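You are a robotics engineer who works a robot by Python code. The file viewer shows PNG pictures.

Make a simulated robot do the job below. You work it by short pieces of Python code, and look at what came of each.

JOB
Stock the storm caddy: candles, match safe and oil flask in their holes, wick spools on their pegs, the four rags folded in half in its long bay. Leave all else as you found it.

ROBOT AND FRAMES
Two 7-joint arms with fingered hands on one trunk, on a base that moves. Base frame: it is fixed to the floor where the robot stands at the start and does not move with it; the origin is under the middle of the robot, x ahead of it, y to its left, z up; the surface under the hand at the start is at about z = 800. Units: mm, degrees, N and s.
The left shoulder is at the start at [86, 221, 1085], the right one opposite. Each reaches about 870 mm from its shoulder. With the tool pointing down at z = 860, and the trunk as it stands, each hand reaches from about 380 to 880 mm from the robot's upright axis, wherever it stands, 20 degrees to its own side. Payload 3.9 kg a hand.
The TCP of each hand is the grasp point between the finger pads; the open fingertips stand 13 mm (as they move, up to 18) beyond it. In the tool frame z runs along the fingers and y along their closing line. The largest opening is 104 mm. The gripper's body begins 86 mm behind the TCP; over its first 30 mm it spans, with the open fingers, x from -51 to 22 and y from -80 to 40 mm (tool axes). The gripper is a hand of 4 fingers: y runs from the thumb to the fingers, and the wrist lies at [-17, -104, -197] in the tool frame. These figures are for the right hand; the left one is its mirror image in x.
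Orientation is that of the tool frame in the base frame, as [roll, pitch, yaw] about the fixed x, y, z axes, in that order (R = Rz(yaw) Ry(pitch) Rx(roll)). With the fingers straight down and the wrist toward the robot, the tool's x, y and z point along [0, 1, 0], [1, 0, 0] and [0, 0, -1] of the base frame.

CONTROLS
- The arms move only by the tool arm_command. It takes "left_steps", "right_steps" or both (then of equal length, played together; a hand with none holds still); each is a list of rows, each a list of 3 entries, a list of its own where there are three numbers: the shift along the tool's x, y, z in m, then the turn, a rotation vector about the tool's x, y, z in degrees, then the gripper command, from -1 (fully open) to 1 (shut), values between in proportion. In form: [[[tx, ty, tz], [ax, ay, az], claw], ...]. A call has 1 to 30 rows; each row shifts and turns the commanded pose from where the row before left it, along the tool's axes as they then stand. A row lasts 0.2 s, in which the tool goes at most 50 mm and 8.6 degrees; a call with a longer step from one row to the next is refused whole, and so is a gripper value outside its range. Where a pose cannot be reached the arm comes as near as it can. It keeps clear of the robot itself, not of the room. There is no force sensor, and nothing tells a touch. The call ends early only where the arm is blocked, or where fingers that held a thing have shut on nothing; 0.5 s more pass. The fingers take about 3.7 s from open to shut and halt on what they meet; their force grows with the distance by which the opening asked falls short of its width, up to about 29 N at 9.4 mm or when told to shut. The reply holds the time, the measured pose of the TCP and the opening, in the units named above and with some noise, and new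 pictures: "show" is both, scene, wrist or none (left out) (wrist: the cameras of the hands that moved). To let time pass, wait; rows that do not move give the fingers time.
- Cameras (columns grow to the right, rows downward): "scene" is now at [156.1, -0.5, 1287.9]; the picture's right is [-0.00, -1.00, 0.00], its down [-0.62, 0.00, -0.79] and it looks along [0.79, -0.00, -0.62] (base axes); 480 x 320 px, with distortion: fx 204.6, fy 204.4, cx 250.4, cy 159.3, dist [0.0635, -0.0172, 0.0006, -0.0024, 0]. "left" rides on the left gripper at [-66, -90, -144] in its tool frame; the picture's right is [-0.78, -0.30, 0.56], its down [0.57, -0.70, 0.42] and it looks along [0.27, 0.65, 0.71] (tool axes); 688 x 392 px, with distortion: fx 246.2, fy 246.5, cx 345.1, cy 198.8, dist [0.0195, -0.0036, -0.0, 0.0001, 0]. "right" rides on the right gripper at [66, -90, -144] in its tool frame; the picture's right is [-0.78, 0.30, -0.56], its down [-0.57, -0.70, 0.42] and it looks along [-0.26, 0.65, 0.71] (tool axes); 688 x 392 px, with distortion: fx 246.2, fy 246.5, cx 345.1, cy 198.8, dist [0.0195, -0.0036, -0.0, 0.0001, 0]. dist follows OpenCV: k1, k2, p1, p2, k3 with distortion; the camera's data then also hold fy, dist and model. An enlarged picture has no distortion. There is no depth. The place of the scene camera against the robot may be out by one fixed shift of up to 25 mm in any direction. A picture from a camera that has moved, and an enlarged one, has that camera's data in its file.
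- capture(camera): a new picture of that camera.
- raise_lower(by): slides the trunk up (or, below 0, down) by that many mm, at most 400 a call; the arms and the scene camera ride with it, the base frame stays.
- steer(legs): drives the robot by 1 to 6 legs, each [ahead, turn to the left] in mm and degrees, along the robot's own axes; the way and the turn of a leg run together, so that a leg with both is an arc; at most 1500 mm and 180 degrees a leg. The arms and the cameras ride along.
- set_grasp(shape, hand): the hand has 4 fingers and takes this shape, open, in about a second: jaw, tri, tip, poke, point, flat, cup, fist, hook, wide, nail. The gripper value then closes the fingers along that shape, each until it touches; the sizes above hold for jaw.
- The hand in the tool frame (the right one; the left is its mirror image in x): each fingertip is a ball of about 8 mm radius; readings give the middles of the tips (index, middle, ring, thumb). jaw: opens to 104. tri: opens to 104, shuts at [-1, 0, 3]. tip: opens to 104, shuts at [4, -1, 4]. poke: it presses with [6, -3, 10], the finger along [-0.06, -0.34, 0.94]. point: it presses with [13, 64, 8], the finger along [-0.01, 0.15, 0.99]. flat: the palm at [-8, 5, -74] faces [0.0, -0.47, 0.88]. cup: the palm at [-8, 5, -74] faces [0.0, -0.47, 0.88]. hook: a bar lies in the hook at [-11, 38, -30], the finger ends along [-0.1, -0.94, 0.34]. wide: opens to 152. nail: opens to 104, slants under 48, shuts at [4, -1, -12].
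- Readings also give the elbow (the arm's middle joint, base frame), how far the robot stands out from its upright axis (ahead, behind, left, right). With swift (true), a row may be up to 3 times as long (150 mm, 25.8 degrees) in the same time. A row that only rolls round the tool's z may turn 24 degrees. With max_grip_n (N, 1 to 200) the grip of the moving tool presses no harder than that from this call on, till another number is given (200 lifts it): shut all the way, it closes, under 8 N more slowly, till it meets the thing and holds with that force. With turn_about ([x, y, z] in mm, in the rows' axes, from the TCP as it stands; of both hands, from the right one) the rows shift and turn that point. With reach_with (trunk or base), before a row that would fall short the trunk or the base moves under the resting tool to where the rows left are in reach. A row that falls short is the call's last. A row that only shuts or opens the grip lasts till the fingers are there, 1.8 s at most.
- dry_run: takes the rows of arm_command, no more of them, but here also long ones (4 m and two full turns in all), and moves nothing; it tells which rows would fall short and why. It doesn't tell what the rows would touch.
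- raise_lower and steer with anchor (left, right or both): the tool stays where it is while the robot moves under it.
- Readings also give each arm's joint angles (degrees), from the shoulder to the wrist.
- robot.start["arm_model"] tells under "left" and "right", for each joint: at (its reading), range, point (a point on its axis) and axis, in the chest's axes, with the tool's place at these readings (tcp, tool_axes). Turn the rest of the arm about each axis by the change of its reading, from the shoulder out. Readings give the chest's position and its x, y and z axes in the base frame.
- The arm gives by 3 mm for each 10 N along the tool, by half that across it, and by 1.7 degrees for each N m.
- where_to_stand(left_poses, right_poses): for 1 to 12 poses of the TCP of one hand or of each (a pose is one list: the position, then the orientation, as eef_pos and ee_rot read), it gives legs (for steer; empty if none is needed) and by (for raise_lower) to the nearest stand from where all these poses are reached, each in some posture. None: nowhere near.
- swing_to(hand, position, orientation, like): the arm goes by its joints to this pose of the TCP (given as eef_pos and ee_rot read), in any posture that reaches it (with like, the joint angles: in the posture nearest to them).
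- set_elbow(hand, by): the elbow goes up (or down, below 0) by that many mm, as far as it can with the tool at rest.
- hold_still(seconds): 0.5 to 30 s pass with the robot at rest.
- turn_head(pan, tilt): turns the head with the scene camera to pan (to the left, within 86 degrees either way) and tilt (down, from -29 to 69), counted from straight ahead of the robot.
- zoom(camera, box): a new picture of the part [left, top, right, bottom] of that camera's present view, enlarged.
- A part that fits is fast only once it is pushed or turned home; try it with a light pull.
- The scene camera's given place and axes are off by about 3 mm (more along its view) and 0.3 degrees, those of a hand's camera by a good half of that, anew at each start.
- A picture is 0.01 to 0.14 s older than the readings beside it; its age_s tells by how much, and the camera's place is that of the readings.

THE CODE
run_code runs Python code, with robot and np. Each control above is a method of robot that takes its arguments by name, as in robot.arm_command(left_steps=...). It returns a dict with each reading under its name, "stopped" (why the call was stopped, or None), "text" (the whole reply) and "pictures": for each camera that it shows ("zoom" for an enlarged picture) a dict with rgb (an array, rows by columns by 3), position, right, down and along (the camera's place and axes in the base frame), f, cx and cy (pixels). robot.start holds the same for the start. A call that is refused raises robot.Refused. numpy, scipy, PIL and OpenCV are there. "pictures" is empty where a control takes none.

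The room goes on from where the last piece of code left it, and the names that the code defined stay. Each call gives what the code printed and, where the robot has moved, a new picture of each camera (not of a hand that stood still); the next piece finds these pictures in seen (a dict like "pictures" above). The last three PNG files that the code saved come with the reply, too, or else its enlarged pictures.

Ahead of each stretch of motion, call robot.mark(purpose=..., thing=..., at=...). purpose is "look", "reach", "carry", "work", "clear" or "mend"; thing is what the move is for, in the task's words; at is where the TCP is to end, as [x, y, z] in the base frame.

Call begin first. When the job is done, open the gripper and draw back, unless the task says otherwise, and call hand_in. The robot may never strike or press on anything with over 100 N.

Request:
begin()

```text
The code runs in /workdir/runs/start0.
t: 0.0
left_eef_pos: [566.8, 213.7, 1036.3]
left_ee_rot: [179.9, 0.2, 90.1]
left_finger_gap: 103.7
left_shape: jaw
left_fingertips: [[-11.6, 58.4, 2.4], [11.5, 60.1, 4.3], [35.7, 60.2, -0.5], [-0.1, -59.7, 1.2]]
left_joint angles: [51.0, 65.5, -23.4, 122.7, 62.2, -96.8, 53.4]
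left_elbow: [258.9, 451.0, 1045.9]
right_eef_pos: [550.3, -266.6, 1065.3]
right_ee_rot: [179.8, 0.4, 89.8]
right_finger_gap: 103.7
right_shape: jaw
right_fingertips: [[12.3, 59.0, 2.8], [-10.7, 59.5, 3.8], [-35.3, 58.1, -0.3], [0.3, -60.6, 0.7]]
right_joint angles: [61.4, 87.5, -31.3, 102.3, -96.8, 82.5, -148.7]
right_elbow: [198.9, -484.0, 1137.0]
trunk travel left (down, up): [-531.0, 409.0]
robot x, y, heading: [1.0, -0.2, 0.3]
stands out: [640.0, 240.0, 530.0, 550.0]
chest position: [0.3, 0.1, 1078.1]
chest axes: [[1.0, 0.0, -0.0002], [0.0, 1.0, 0.0], [0.0002, 0.0, 1.0]]
head pan, tilt: [-0.3, 38.1]
at 0 s; pictures: scene, right, left
```

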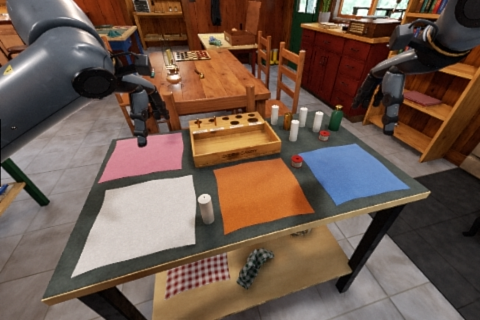

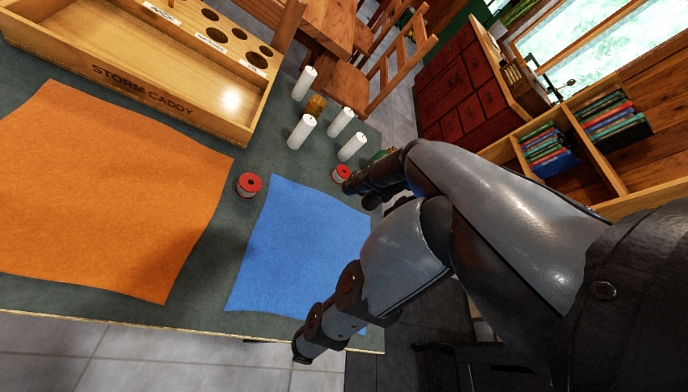

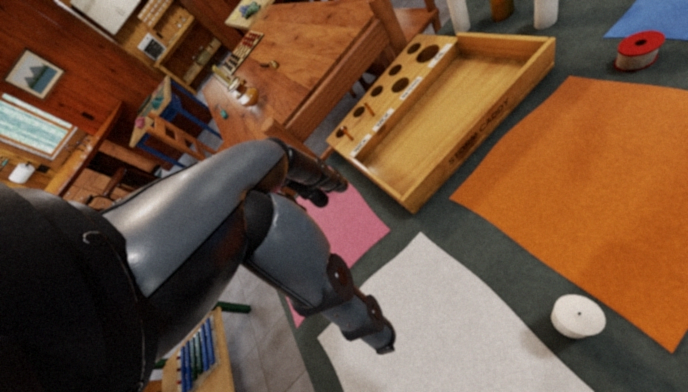

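```python
import numpy as np, cv2, json
from PIL import Image
print(robot.start.keys())
print(json.dumps(robot.start['arm_model']))
S0=robot.start['pictures']
for k,v in S0.items():
    print(k,{a:b for a,b in v.items() if a!='rgb'})
def save(p,name,scale=1):
    im=Image.fromarray(np.asarray(p['rgb']).astype(np.uint8))
    if scale!=1: im=im.resize((int(im.width*scale),int(im.height*scale)),Image.LANCZOS)
    im.save(name)
Z={}
for n,b in dict(caddy=[180,100,290,175],stuff=[260,90,360,175],all=[30,80,450,320]).items():
    r=robot.zoom(camera='scene',box=b); Z[n]=r['pictures']['zoom']; save(Z[n],n+'.png')
    print({a:b for a,b in Z[n].items() if a!='rgb'},Z[n]['rgb'].shape)
```

```text
dict_keys(['stopped', 'text', 't', 'left_eef_pos', 'left_ee_rot', 'left_finger_gap', 'left_shape', 'left_fingertips', 'left_joint angles', 'left_elbow', 'right_eef_pos', 'right_ee_rot', 'right_finger_gap', 'right_shape', 'right_fingertips', 'right_joint angles', 'right_elbow', 'trunk travel left (down, up)', 'robot x, y, heading', 'stands out', 'chest position', 'chest axes', 'head pan, tilt', 'pictures', 'arm_model'])
{"left": {"at": [50.99, 65.51, -23.45, 122.67, 62.23, -96.8, 53.4], "range": [[-66.0, 170.0], [-23.0, 147.0], [-147.0, 147.0], [2.0, 144.0], [-164.0, 164.0], [-115.0, 115.0], [-172.0, 172.0]], "point": [[69.8, 153.6, 0.1], [85.8, 220.8, 7.4], [130.6, 293.5, -8.2], [259.2, 450.8, -31.8], [329.0, 378.5, 20.0], [461.5, 230.9, 154.9], [494.6, 230.8, 111.1]], "axis": [[0.0001, -0.9553, -0.2955], [0.6293, -0.2296, 0.7424], [-0.5167, -0.8373, 0.179], [0.2822, -0.3639, -0.8877], [-0.4016, 0.7955, -0.4538], [-0.6395, -0.5983, -0.4828], [-0.6034, 0.0014, 0.7974]], "slides": [false, false, false, false, false, false, false], "tcp": [566.3, 213.7, -41.3], "tool_axes": [[-0.0012, 1.0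, -0.0027], [1.0, 0.0012, 0.002], [0.002, -0.0027, -1.0]]}, "right": {"at": [61.37, 87.48, -31.31, 102.33, -96.83, 82.47, -148.73], "range": [[-66.0, 170.0], [-23.0, 147.0], [-147.0, 147.0], [2.0, 144.0], [-164.0, 164.0], [-115.0, 115.0], [-172.0, 172.0]], "point": [[69.8, -153.5, 0.1], [87.8, -219.9, 10.3], [113.5, -302.0, 21.1], [198.4, -484.2, 59.3], [294.8, -453.6, 109.8], [444.8, -281.8, 183.8], [478.0, -282.2, 140.0]], "axis": [[-0.0001, -0.9553, 0.2955], [-0.479, -0.2594, -0.8386], [0.296, -0.9471, 0.1239], [-0.4571, -0.0266, 0.889], [0.7562, 0.5147, 0.4042], [-0.4106, 0.8541, -0.3193], [0.6042, -0.0074, -0.7968]], "slides": [false, false, false, false, false, false, false], "tcp": [549.9, -266.6, -12.6], "tool_axes": [[0.0035, 1.0, -0.0066], [1.0, -0.0035, 0.003], [0.003, -0.0066, -1.0]]}}
scene {'position': array([ 1.5610e+02, -5.0000e-01,  1.2879e+03]), 'right': array([-0.0047, -1.    ,  0.    ]), 'down': array([-0.6177,  0.0029, -0.7864]), 'along': array([ 0.7864, -0.0037, -0.6177]), 'f': 204.6, 'cx': 250.4, 'cy': 159.3, 'fy': 204.4, 'dist': array([ 0.0635, -0.0172,  0.0006, -0.0024,  0.    ]), 'model': 'radial', 'age_s': 0.038}
right {'position': array([ 460.2, -199.6, 1209.4]), 'right': array([ 0.2908, -0.7737,  0.563 ]), 'down': array([-0.7018, -0.5724, -0.4243]), 'along': array([ 0.6505, -0.2717, -0.7093]), 'f': 246.2, 'cx': 345.1, 'cy': 198.8, 'fy': 246.5, 'dist': array([ 0.0195, -0.0036, -0.    ,  0.0001,  0.    ]), 'model': 'radial', 'age_s': 0.042}
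left {'position': array([ 477.1,  148.6, 1180.2]), 'right': array([-0.2938, -0.7772, -0.5565]), 'down': array([-0.7002,  0.5714, -0.4281]), 'along': array([ 0.6507,  0.2639, -0.712 ]), 'f': 246.2, 'cx': 345.1, 'cy': 198.8, 'fy': 246.5, 'dist': array([ 0.0195, -0.0036, -0.    ,  0.0001,  0.    ]), 'model': 'radial', 'age_s': 0.035}
{'position': array([ 1.5610e+02, -5.0000e-01,  1.2879e+03]), 'right': array([-0.0047, -1.    ,  0.    ]), 'down': array([-0.6177,  0.0029, -0.7864]), 'along': array([ 0.7864, -0.0037, -0.6177]), 'f': 875.5, 'cx': 304.3, 'cy': 252.7, 'age_s': 0.038} (320, 480, 3)
{'position': array([ 1.5610e+02, -5.0000e-01,  1.2879e+03]), 'right': array([-0.0047, -1.    ,  0.    ]), 'down': array([-0.6177,  0.0029, -0.7864]), 'along': array([ 0.7864, -0.0037, -0.6177]), 'f': 773.2, 'cx': 17.3, 'cy': 260.5, 'age_s': 0.038} (320, 480, 3)
{'position': array([ 1.5610e+02, -5.0000e-01,  1.2879e+03]), 'right': array([-0.0047, -1.    ,  0.    ]), 'down': array([-0.6177,  0.0029, -0.7864]), 'along': array([ 0.7864, -0.0037, -0.6177]), 'f': 244.8, 'cx': 249.7, 'cy': 131.9, 'age_s': 0.038} (320, 480, 3)
at 0 s; pictures: caddy.png, stuff.png, all.png
```

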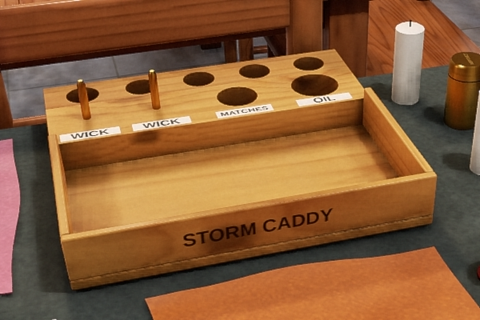

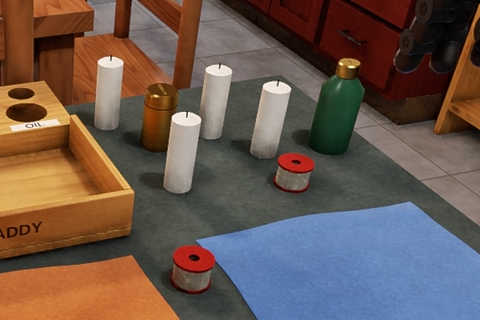

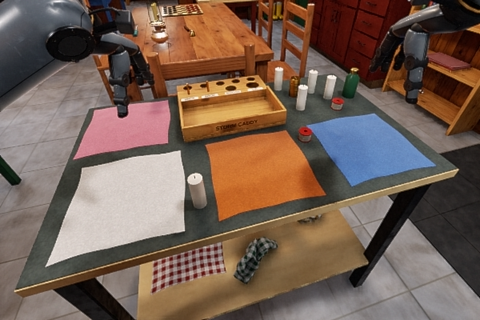

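```python
def ray(p,u,v):
    if 'dist' in p and p.get('dist') is not None:
        K=np.array([[p['f'],0,p['cx']],[0,p.get('fy',p['f']),p['cy']],[0,0,1.]])
        x,y=cv2.undistortPointsIter(np.array([[[u,v]]],float),K,np.array(p['dist'],float),None,None,(3,100,1e-9))[0,0]
    else:
        x,y=(u-p['cx'])/p['f'],(v-p['cy'])/p.get('fy',p['f'])
    d=x*np.array(p['right'])+y*np.array(p['down'])+np.array(p['along'])
    return np.array(p['position'],float),d/np.linalg.norm(d)
def onz(p,u,v,z):
    o,d=ray(p,u,v); return o+d*(z-o[2])/d[2]
def proj(p,X):
    X=np.atleast_2d(np.array(X,float))-p['position']
    c=np.stack([X@p['right'],X@p['down'],X@p['along']],1)
    x=c[:,0]/c[:,2];y=c[:,1]/c[:,2]
    if 'dist' in p and p.get('dist') is not None:
        k1,k2,p1,p2,k3=p['dist'];r2=x*x+y*y;g=1+k1*r2+k2*r2**2+k3*r2**3
        x,y=x*g+2*p1*x*y+p2*(r2+2*x*x),y*g+p1*(r2+2*y*y)+2*p2*x*y
    return np.stack([p['f']*x+p['cx'],p.get('fy',p['f'])*y+p['cy']],1)
def tri(*obs):
    A=np.zeros((3,3));b=np.zeros(3);rs=[]
    for p,u,v in obs:
        o,d=ray(p,u,v);M=np.eye(3)-np.outer(d,d);A+=M;b+=M@o;rs.append((o,M))
    X=np.linalg.solve(A,b)
    return X,[round(float(np.linalg.norm(M@(X-o))),1) for o,M in rs]
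def zm(cam,box,name,scale=2):
    p=robot.zoom(camera=cam,box=list(box))['pictures']['zoom']; Z[name]=p; save(p,name+'.png',scale); return p
np.set_printoptions(precision=1,suppress=True)
zm('right',[220,50,400,210],'r1');zm('right',[0,0,290,165],'r2');zm('left',[310,10,570,220],'l1')
print([Z[k]['rgb'].shape for k in ['r1','r2','l1']])
```

```text
[(389, 688, 3), (389, 688, 3), (389, 688, 3)]
at 0 s; pictures: r1.png, r2.png, l1.png
```

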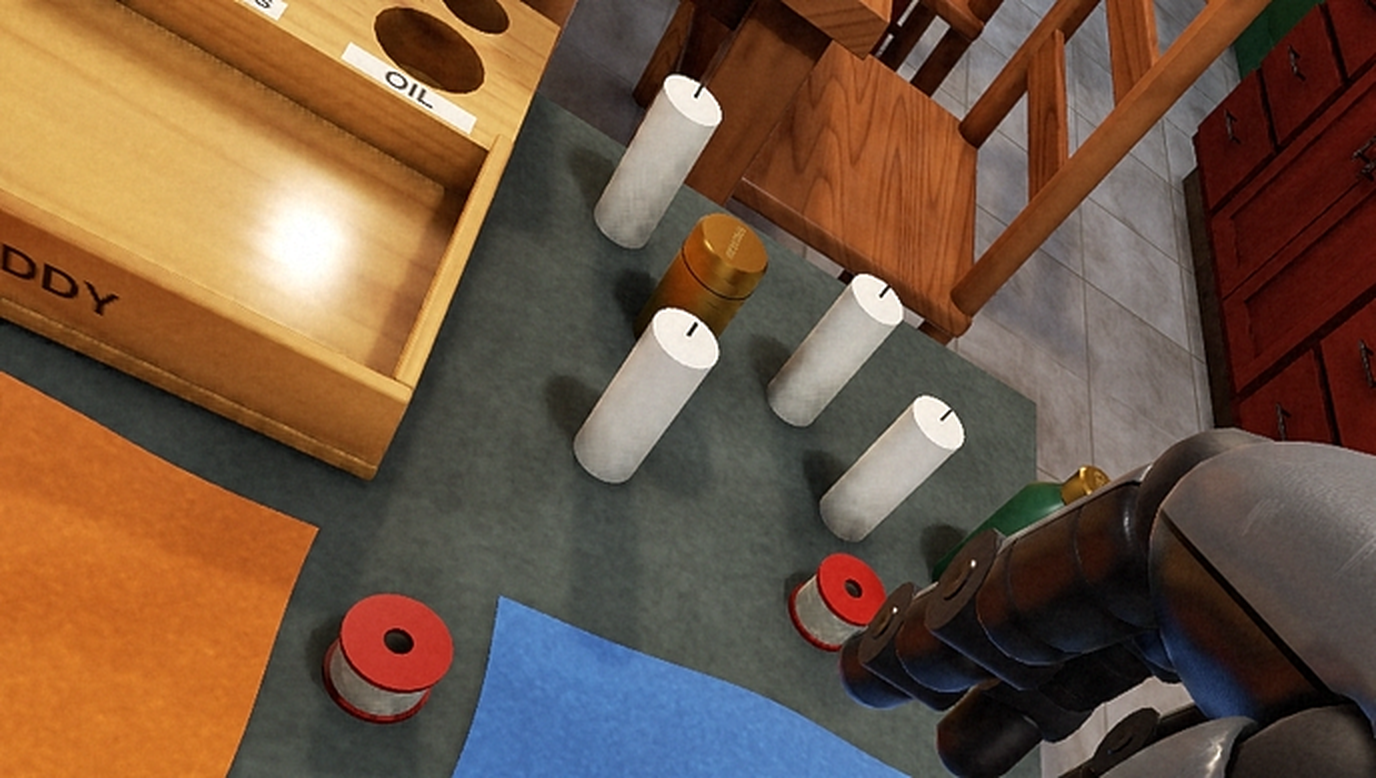

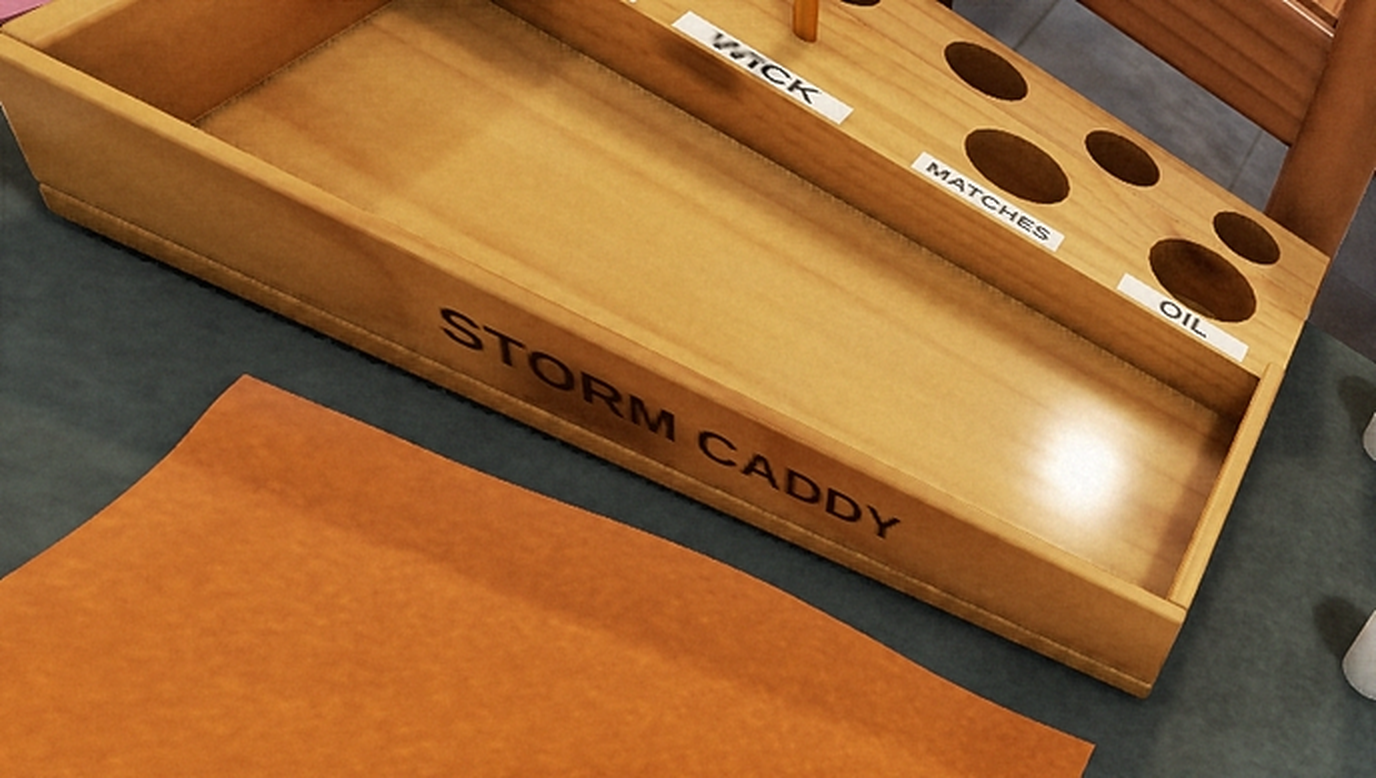

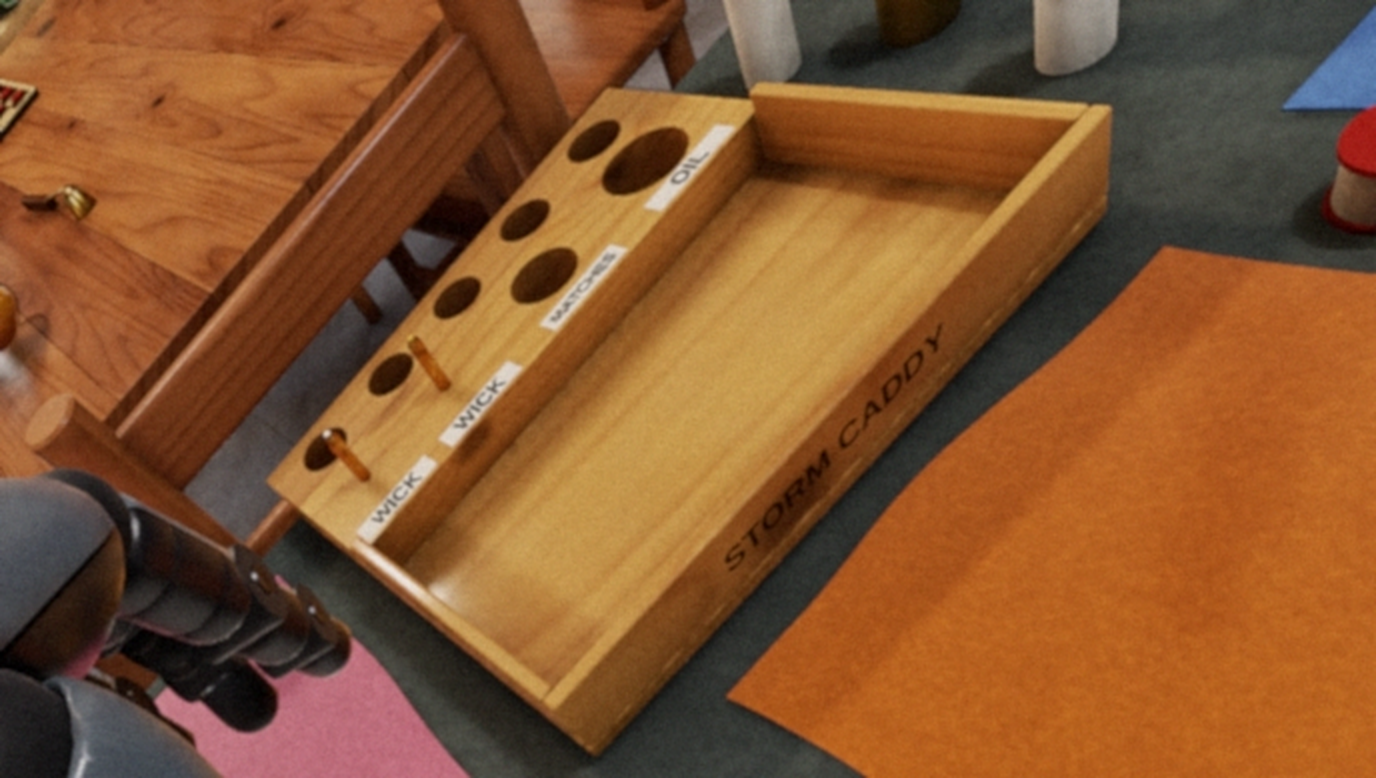

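```python
zm('scene',[184,106,268,162],'s1',3);zm('scene',[232,104,316,160],'s2',3);zm('scene',[268,100,352,172],'s3',3)
```

```text
at 0 s; pictures: s1.png, s2.png, s3.png
```

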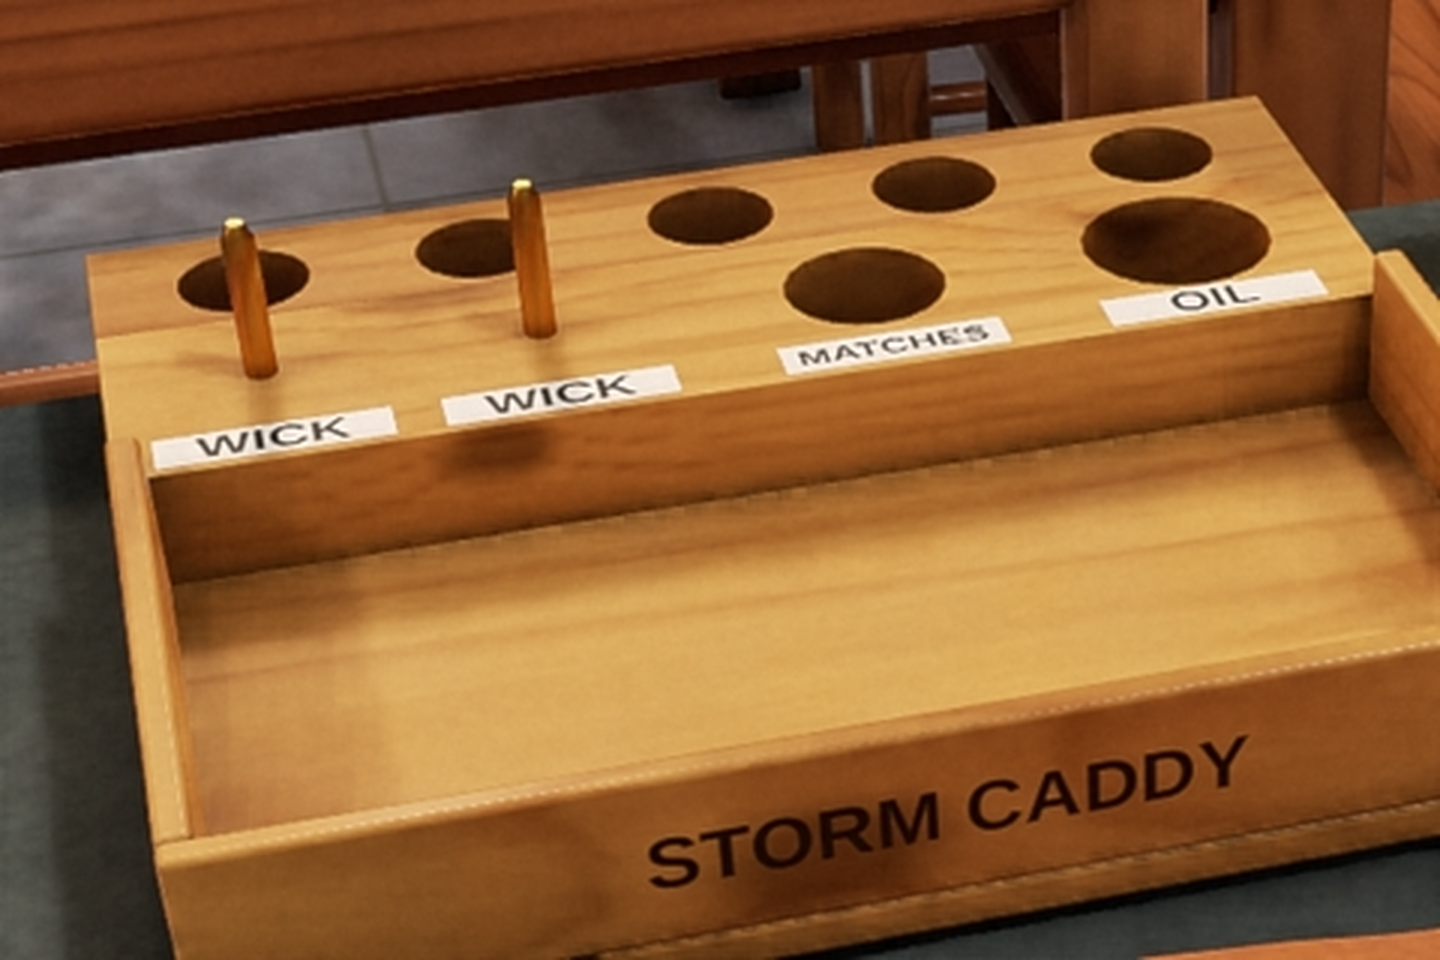

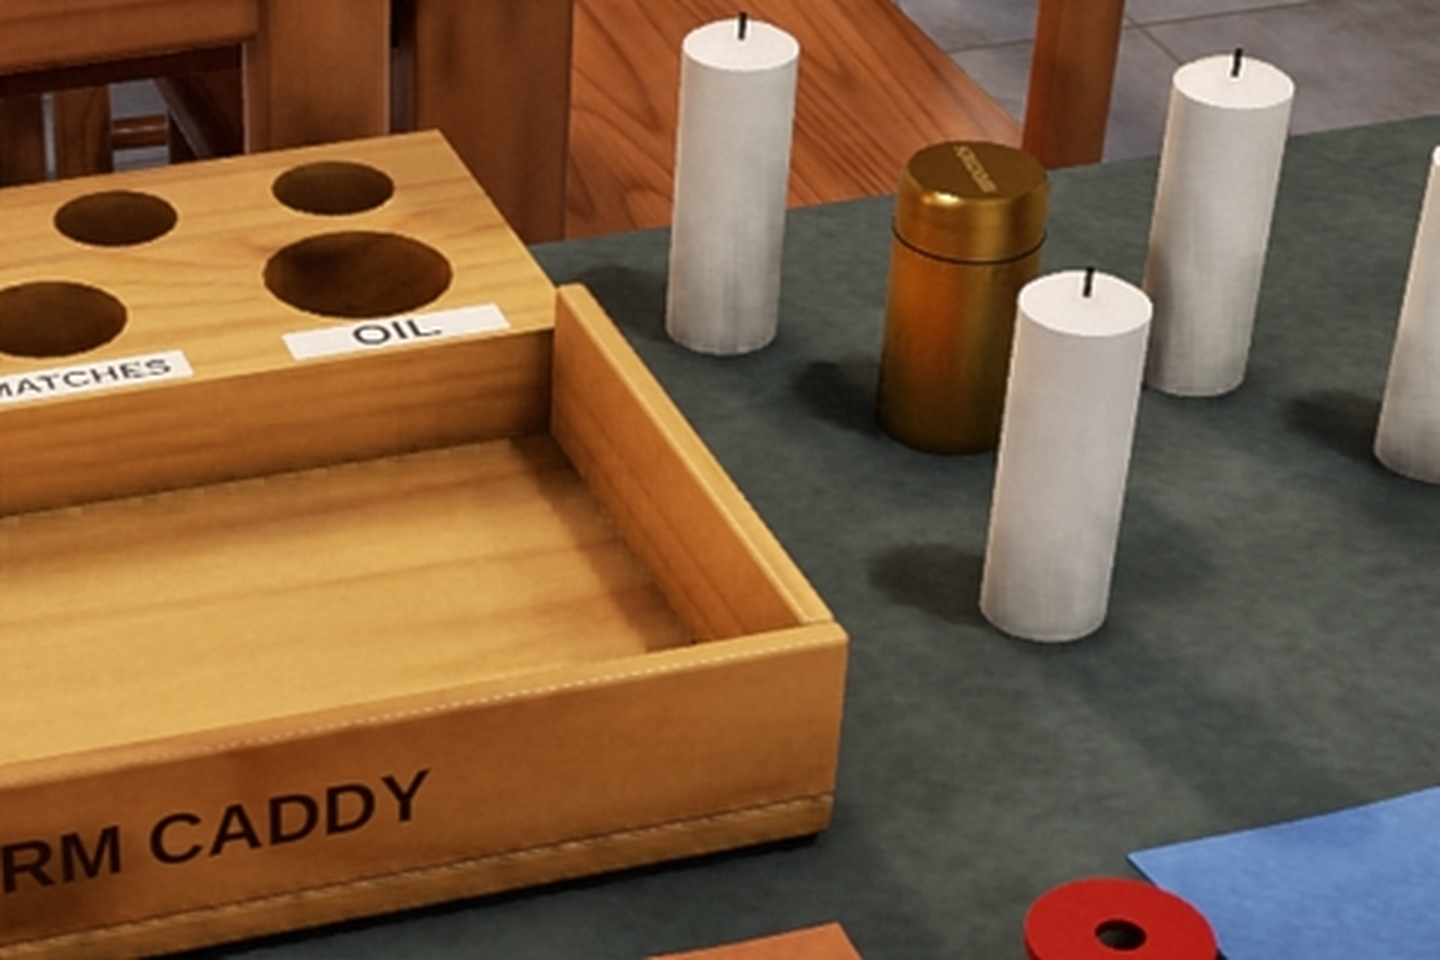

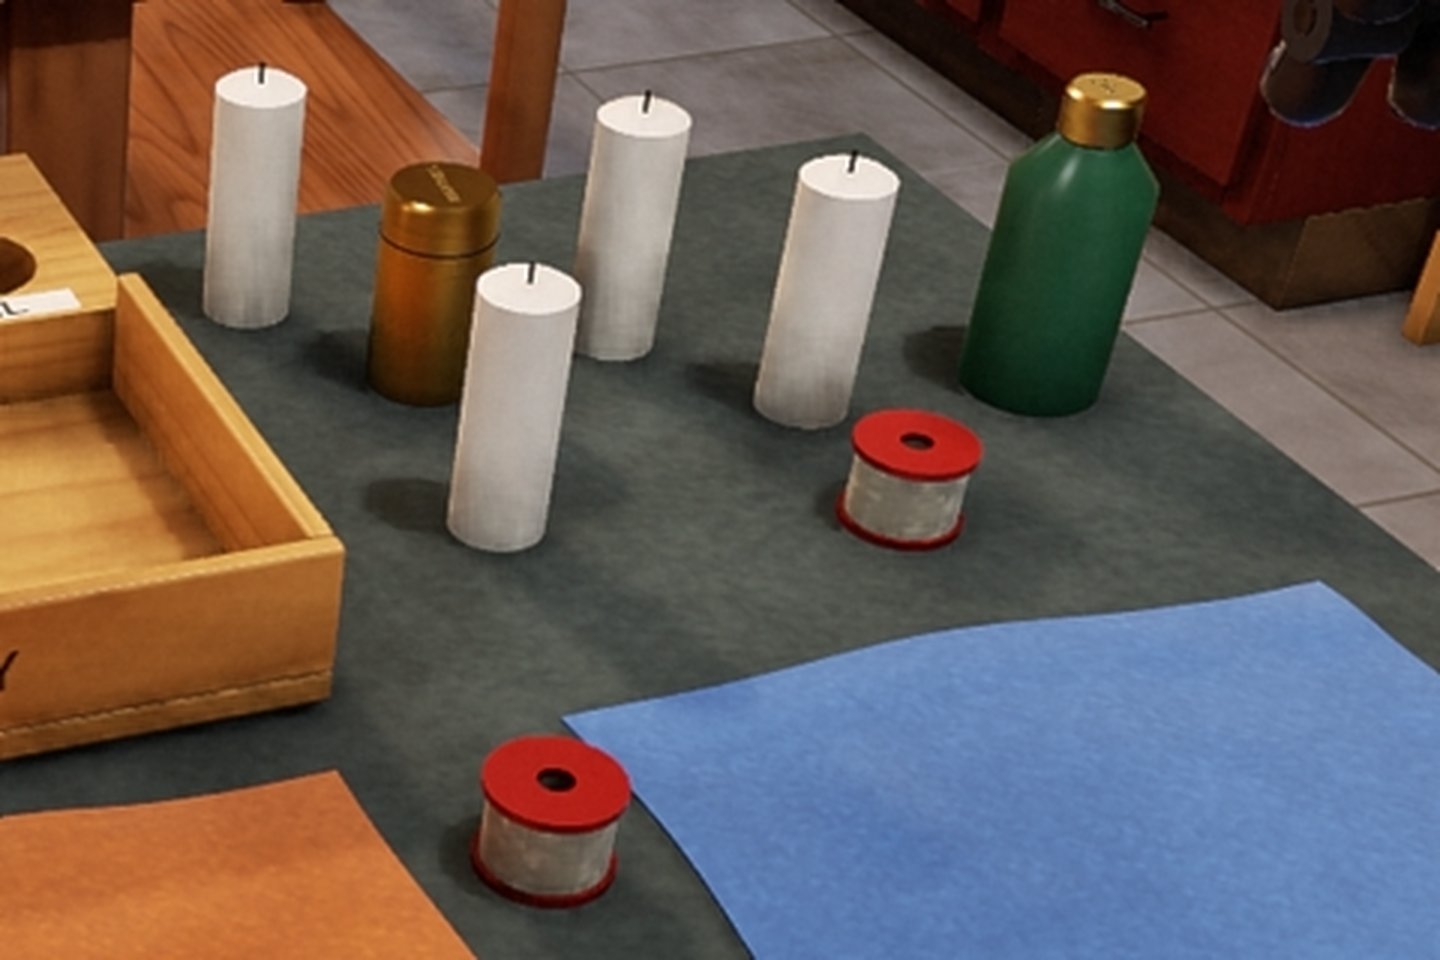

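```python
from scipy.optimize import least_squares
from scipy.spatial.transform import Rotation as Rot
SC={'r1':2,'r2':2,'l1':2,'s1':3,'s2':3,'s3':3}
CAM={'r1':'R0','r2':'R0','l1':'L0','s1':'S','s2':'S','s3':'S'}
OBS={
'r2':dict(H3=(986,71),H4=(1122,158),H5=(1247,238),HM=(1017,166),HO=(1203,281),P2b=(806,36),oFL=(245,375),oFR=(1094,745),cBR=(1330,259),cFRt=(1187,612)),
'l1':dict(H1=(326,450),H2=(391,374),H3=(457,297),H4=(525,220),H5=(594,141),HM=(545,275),HO=(646,161),P1b=(364,475),P1t=(329,435),P2b=(443,385),P2t=(413,342),oFL=(728,696),oFR=(1165,247),bFL=(1283,108),cBL=(267,481),cBR=(609,88),cFRt=(1111,106),cFLt=(552,711)),
's1':dict(H1=(244,281),H2=(480,248),H3=(711,215),H4=(934,184),H5=(1151,154),HM=(864,286),HO=(1176,240),P1b=(262,371),P1t=(234,223),P2b=(541,331),P2t=(522,184),cBL=(86,256),cBR=(1256,96),cFLt=(157,856)),
'r1':dict(A=(696,97),B=(689,335),C=(880,297),D=(941,420),S1=(398,641),S2=(853,588),M=(733,246),bFL=(500,596),oFR=(319,528),F=(1092,476)),
's3':dict(A=(262,83),B=(530,283),C=(646,112),D=(852,172),S1=(556,779),S2=(917,441),M=(443,184),F=(1106,86),bFL=(563,718),oFR=(336,770),cFRt=(345,544)),
}
def uv(n,q): s=SC[n]; return ((q[0]+.5)/s-.5,(q[1]+.5)/s-.5)
def corr(p,c):
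    q=dict(p);R=Rot.from_rotvec(np.radians(c[3:6])).as_matrix()
    q['position']=np.array(p['position'])+c[:3]
    for k in('right','down','along'): q[k]=R@np.array(p[k])
    return q
for k in ['H3','H4','H5','HM','HO','P2b','oFL','oFR','cBR']:
    print(k,*tri((Z['r2'],*uv('r2',OBS['r2'][k])),(Z['l1'],*uv('l1',OBS['l1'][k]))))
def bundle(OBS,verbose=True):
    cams=sorted(set(CAM[n] for n in OBS));pts=sorted({k for n in OBS for k in OBS[n] if len({CAM[m] for m in OBS if k in OBS[m]})>1})
    X0=[tri(*[(Z[n],*uv(n,OBS[n][k])) for n in OBS if k in OBS[n]])[0] for k in pts]
    def f(x):
        C={c:x[6*i:6*i+6] for i,c in enumerate(cams)};P=x[6*len(cams):].reshape(-1,3);r=[]
        for n in OBS:
            p=corr(Z[n],C[CAM[n]])
            ks=[k for k in OBS[n] if k in pts]
            r+=list(((proj(p,P[[pts.index(k) for k in ks]])-np.array([uv(n,OBS[n][k]) for k in ks]))/0.7).ravel())
        for c in cams:
            r+=list(C[c][:3]/(14 if c[0]=='S' else 3))+list(C[c][3:]/0.3)
        return np.array(r)
    s=least_squares(f,np.r_[np.zeros(6*len(cams)),np.ravel(X0)])
    C={c:s.x[6*i:6*i+6] for i,c in enumerate(cams)};P=dict(zip(pts,s.x[6*len(cams):].reshape(-1,3)))
    if verbose:
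        print('rms',np.sqrt(np.mean(s.fun**2)))
        for c in C: print(c,np.round(C[c],2).tolist())
        for k in P: print(k,P[k])
    return C,P
CC,P=bundle(OBS)
```

```text
H3 [994.5 100.7 841.3] [2.4, 2.4]
H4 [1010.5   42.2  841.6] [2.2, 2.2]
H5 [1027.7  -16.6  841.4] [2.1, 2.1]
HM [953.6  57.6 841.8] [2.0, 2.0]
HO [975.9 -22.4 841.9] [2.0, 2.0]
P2b [935.2 138.7 839.9] [3.0, 3.0]
oFL [689.2 122.  797.3] [1.5, 1.5]
oFR [ 752.9 -122.2  799.2] [1.7, 1.7]
cBR [1062.2  -46.8  841.7] [2.0, 2.0]
rms 0.6173743944626122
L0 [0.55, -0.14, 1.26, -0.1, 0.3, 0.28]
R0 [-0.12, 0.22, -0.52, -0.0, -0.32, 0.05]
S [-9.45, -1.64, -16.13, 0.05, 0.07, -0.31]
A [1027.9 -123.5  884.1]
B [ 879.8 -188.1  885.3]
C [ 998.2 -248.2  886. ]
D [ 947.4 -302.4  888.3]
F [ 943.8 -372.6  919.6]
H1 [962.8 219.9 839.1]
H2 [980.1 161.3 839.4]
H3 [997.1 102.4 840. ]
H4 [1013.4   43.8  840.5]
H5 [1031.   -15.1  840.3]
HM [956.2  59.4 840.5]
HO [978.6 -21.  841.1]
M [ 971.  -178.4  872.6]
P1b [922.3 208.1 835.8]
P1t [910.2 205.5 882.4]
P2b [937.1 140.3 838.5]
P2t [929.3 139.7 882.2]
S1 [ 712.6 -172.2  828.3]
S2 [ 879.3 -315.9  830.5]
bFL [ 778.  -190.   799.7]
cBL [979.  264.4 838.1]
cBR [1066.1  -45.2  840.6]
cFLt [695.8 184.  855.6]
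cFRt [ 786.9 -123.3  854.9]
oFL [689.7 122.2 797.5]
oFR [ 754.  -121.9  799.6]
at 0 s; pictures: none, as the robot has not moved
```

```python
def topdown(ps,z=799,xr=(300,1150),yr=(-700,650),s=1.0,grid=50,name=None):
    xs=np.arange(xr[1],xr[0],-1/s);ys=np.arange(yr[1],yr[0],-1/s)
    X,Y=np.meshgrid(xs,ys,indexing='ij');G=np.stack([X.ravel(),Y.ravel(),np.full(X.size,float(z))],1)
    out=np.zeros(X.shape+(3,),np.uint8)
    for p in ps:
        q=proj(p,G);h,w=p['rgb'].shape[:2]
        dep=((G-p['position'])@p['along'])
        cs=dep/np.linalg.norm(G-p['position'],axis=1)
        ok=((q[:,0]>=0)&(q[:,0]<=w-1)&(q[:,1]>=0)&(q[:,1]<=h-1)&(cs>0.45)).reshape(X.shape)
        im=cv2.remap(np.asarray(p['rgb']).astype(np.uint8),q[:,0].reshape(X.shape).astype(np.float32),q[:,1].reshape(X.shape).astype(np.float32),cv2.INTER_CUBIC)
        out[ok]=im[ok]
    if grid:
        o2=out.copy()
        for x in range(int(np.ceil(xr[0]/grid)*grid),int(xr[1]),grid):
            r=int((xr[1]-x)*s);cv2.line(o2,(0,r),(out.shape[1],r),(255,255,255),1)
        for y in range(int(np.ceil(yr[0]/grid)*grid),int(yr[1]),grid):
            c=int((yr[1]-y)*s);cv2.line(o2,(c,0),(c,out.shape[0]),(255,255,255),1)
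        out=cv2.addWeighted(out,.75,o2,.25,0)
        for x in range(int(np.ceil(xr[0]/grid)*grid),int(xr[1]),grid):
            cv2.putText(out,str(x),(2,int((xr[1]-x)*s)-2),0,.4,(255,255,0),1)
        for y in range(int(np.ceil(yr[0]/grid)*grid),int(yr[1]),grid):
            cv2.putText(out,str(y),(int((yr[1]-y)*s)+2,12),0,.4,(255,255,0),1)
    if name: Image.fromarray(out).save(name)
    return out
tiles=[]
for b in [[30,190,210,310],[80,110,230,210],[190,150,340,250],[290,120,440,220],[180,95,360,215]]:
    tiles.append(corr(robot.zoom(camera='scene',box=b)['pictures']['zoom'],CC['S']))
_=topdown([corr(S0['scene'],CC['S'])]+tiles[::-1],xr=(250,1200),name='top.png')
save(tiles[0],'t0.png',2.5);save(tiles[1],'t1.png',2.5)
```

```text
at 0 s; pictures: top.png, t0.png, t1.png
```

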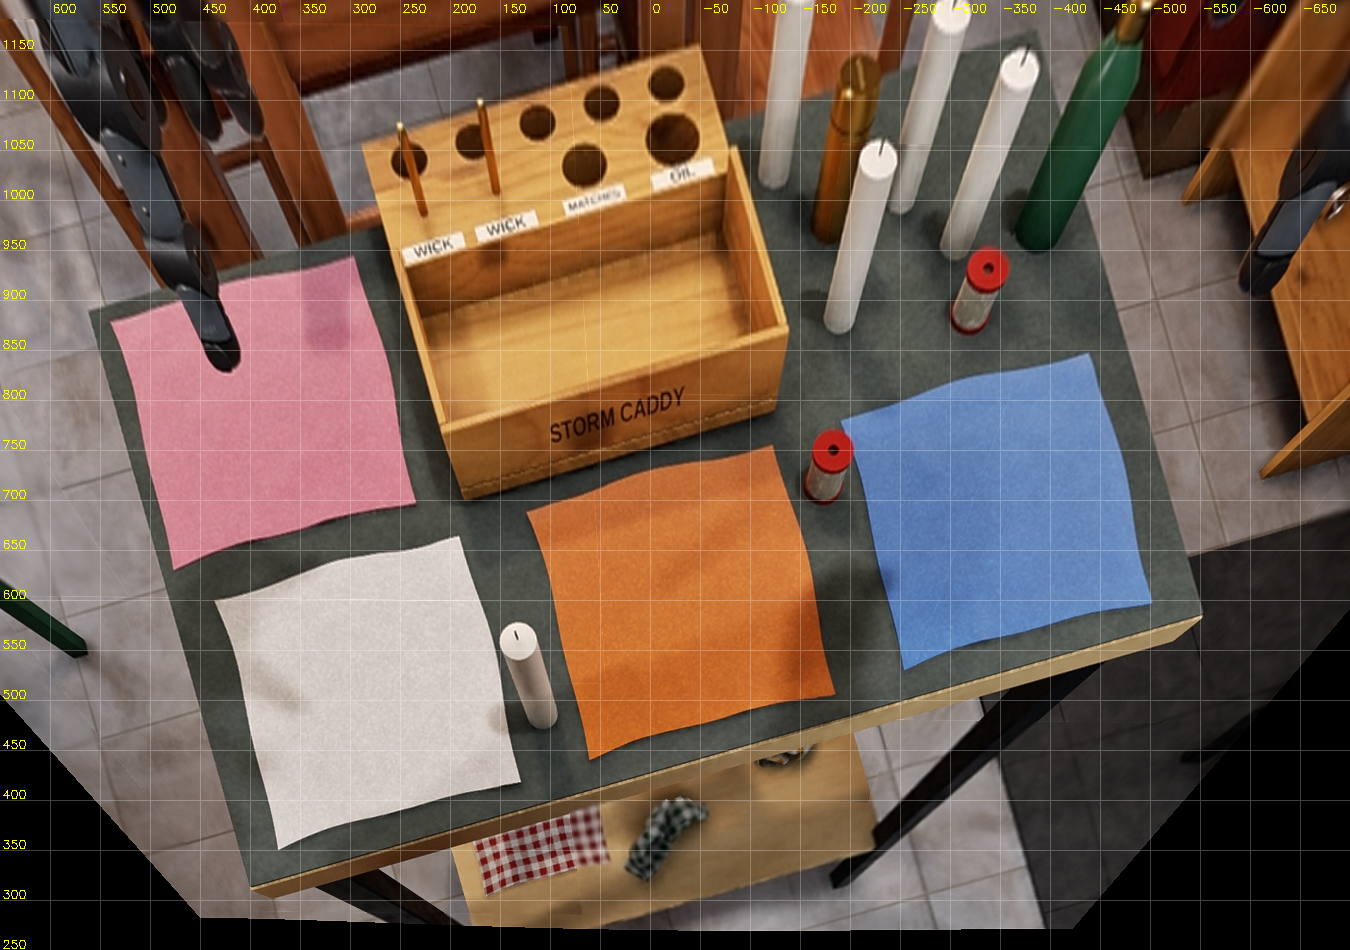

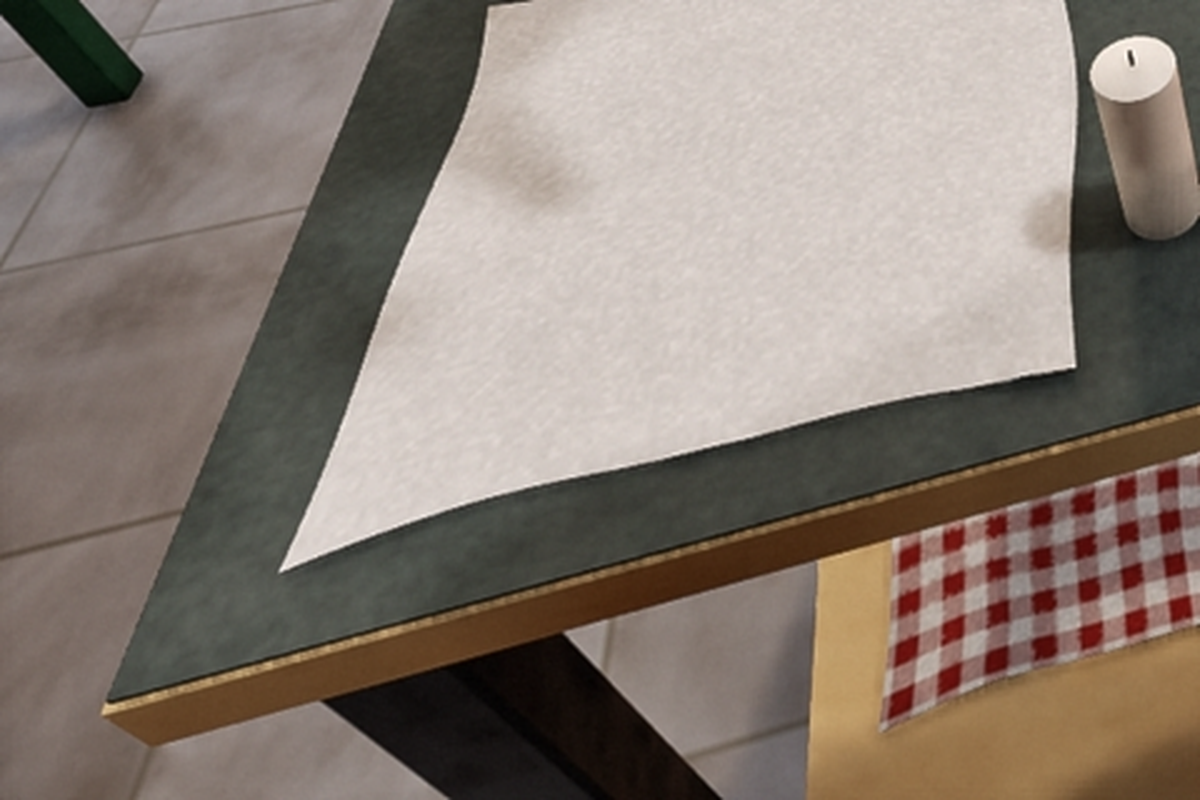

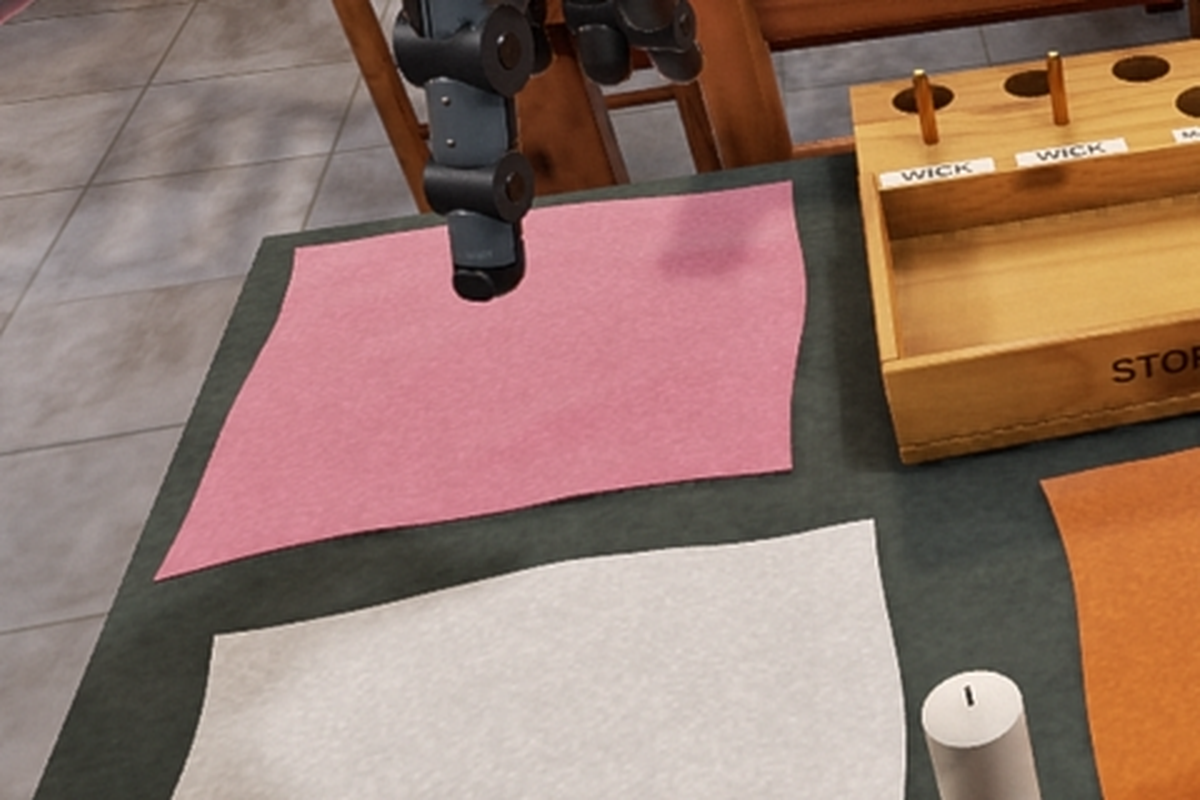

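```python
# first, more still pictures from the hand cameras (free)
zm('left',[400,170,688,392],'l2');zm('right',[0,60,400,340],'r3');zm('left',[270,170,600,392],'l3')
robot.mark(purpose='look',thing='room between the base and the table',at=[550,-267,1065])
r=robot.turn_head(pan=0,tilt=66)
pdn=r['pictures']['scene'];print({a:b for a,b in pdn.items() if a!='rgb'});print(r['text'])
save(Z['l2'],'l2.png',2);save(Z['r3'],'r3.png',2);save(pdn,'down.png',3)
```

```text
{'position': array([ 119.8,    0.1, 1244.3]), 'right': array([ 0., -1.,  0.]), 'down': array([-0.9, -0. , -0.4]), 'along': array([ 0.4,  0. , -0.9]), 'f': 204.6, 'cx': 250.4, 'cy': 159.3, 'fy': 204.4, 'dist': array([ 0.1, -0. ,  0. , -0. ,  0. ]), 'model': 'radial', 'age_s': 0.024}
t: 1.3
left_eef_pos: [566.8, 213.7, 1036.3]
left_ee_rot: [179.9, 0.2, 90.1]
left_finger_gap: 103.7
left_shape: jaw
left_fingertips: [[-11.6, 58.4, 2.4], [11.5, 60.1, 4.3], [35.7, 60.2, -0.5], [-0.1, -59.7, 1.2]]
left_joint angles: [51.0, 65.5, -23.4, 122.7, 62.2, -96.8, 53.4]
left_elbow: [258.9, 451.0, 1045.9]
right_eef_pos: [550.3, -266.6, 1065.3]
right_ee_rot: [179.8, 0.4, 89.8]
right_finger_gap: 103.7
right_shape: jaw
right_fingertips: [[12.3, 59.0, 2.8], [-10.7, 59.5, 3.8], [-35.3, 58.1, -0.3], [0.3, -60.6, 0.7]]
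right_joint angles: [61.4, 87.5, -31.3, 102.3, -96.8, 82.5, -148.7]
right_elbow: [198.9, -484.0, 1137.0]
trunk travel left (down, up): [-531.0, 409.0]
robot x, y, heading: [1.0, -0.2, 0.3]
stands out: [640.0, 240.0, 530.0, 550.0]
chest position: [0.3, 0.1, 1078.1]
chest axes: [[1.0, 0.0, -0.0002], [0.0, 1.0, 0.0], [0.0002, 0.0, 1.0]]
head pan, tilt: [0.1, 66.0]
at 1 s; pictures: scene, l2.png, r3.png, down.png
```

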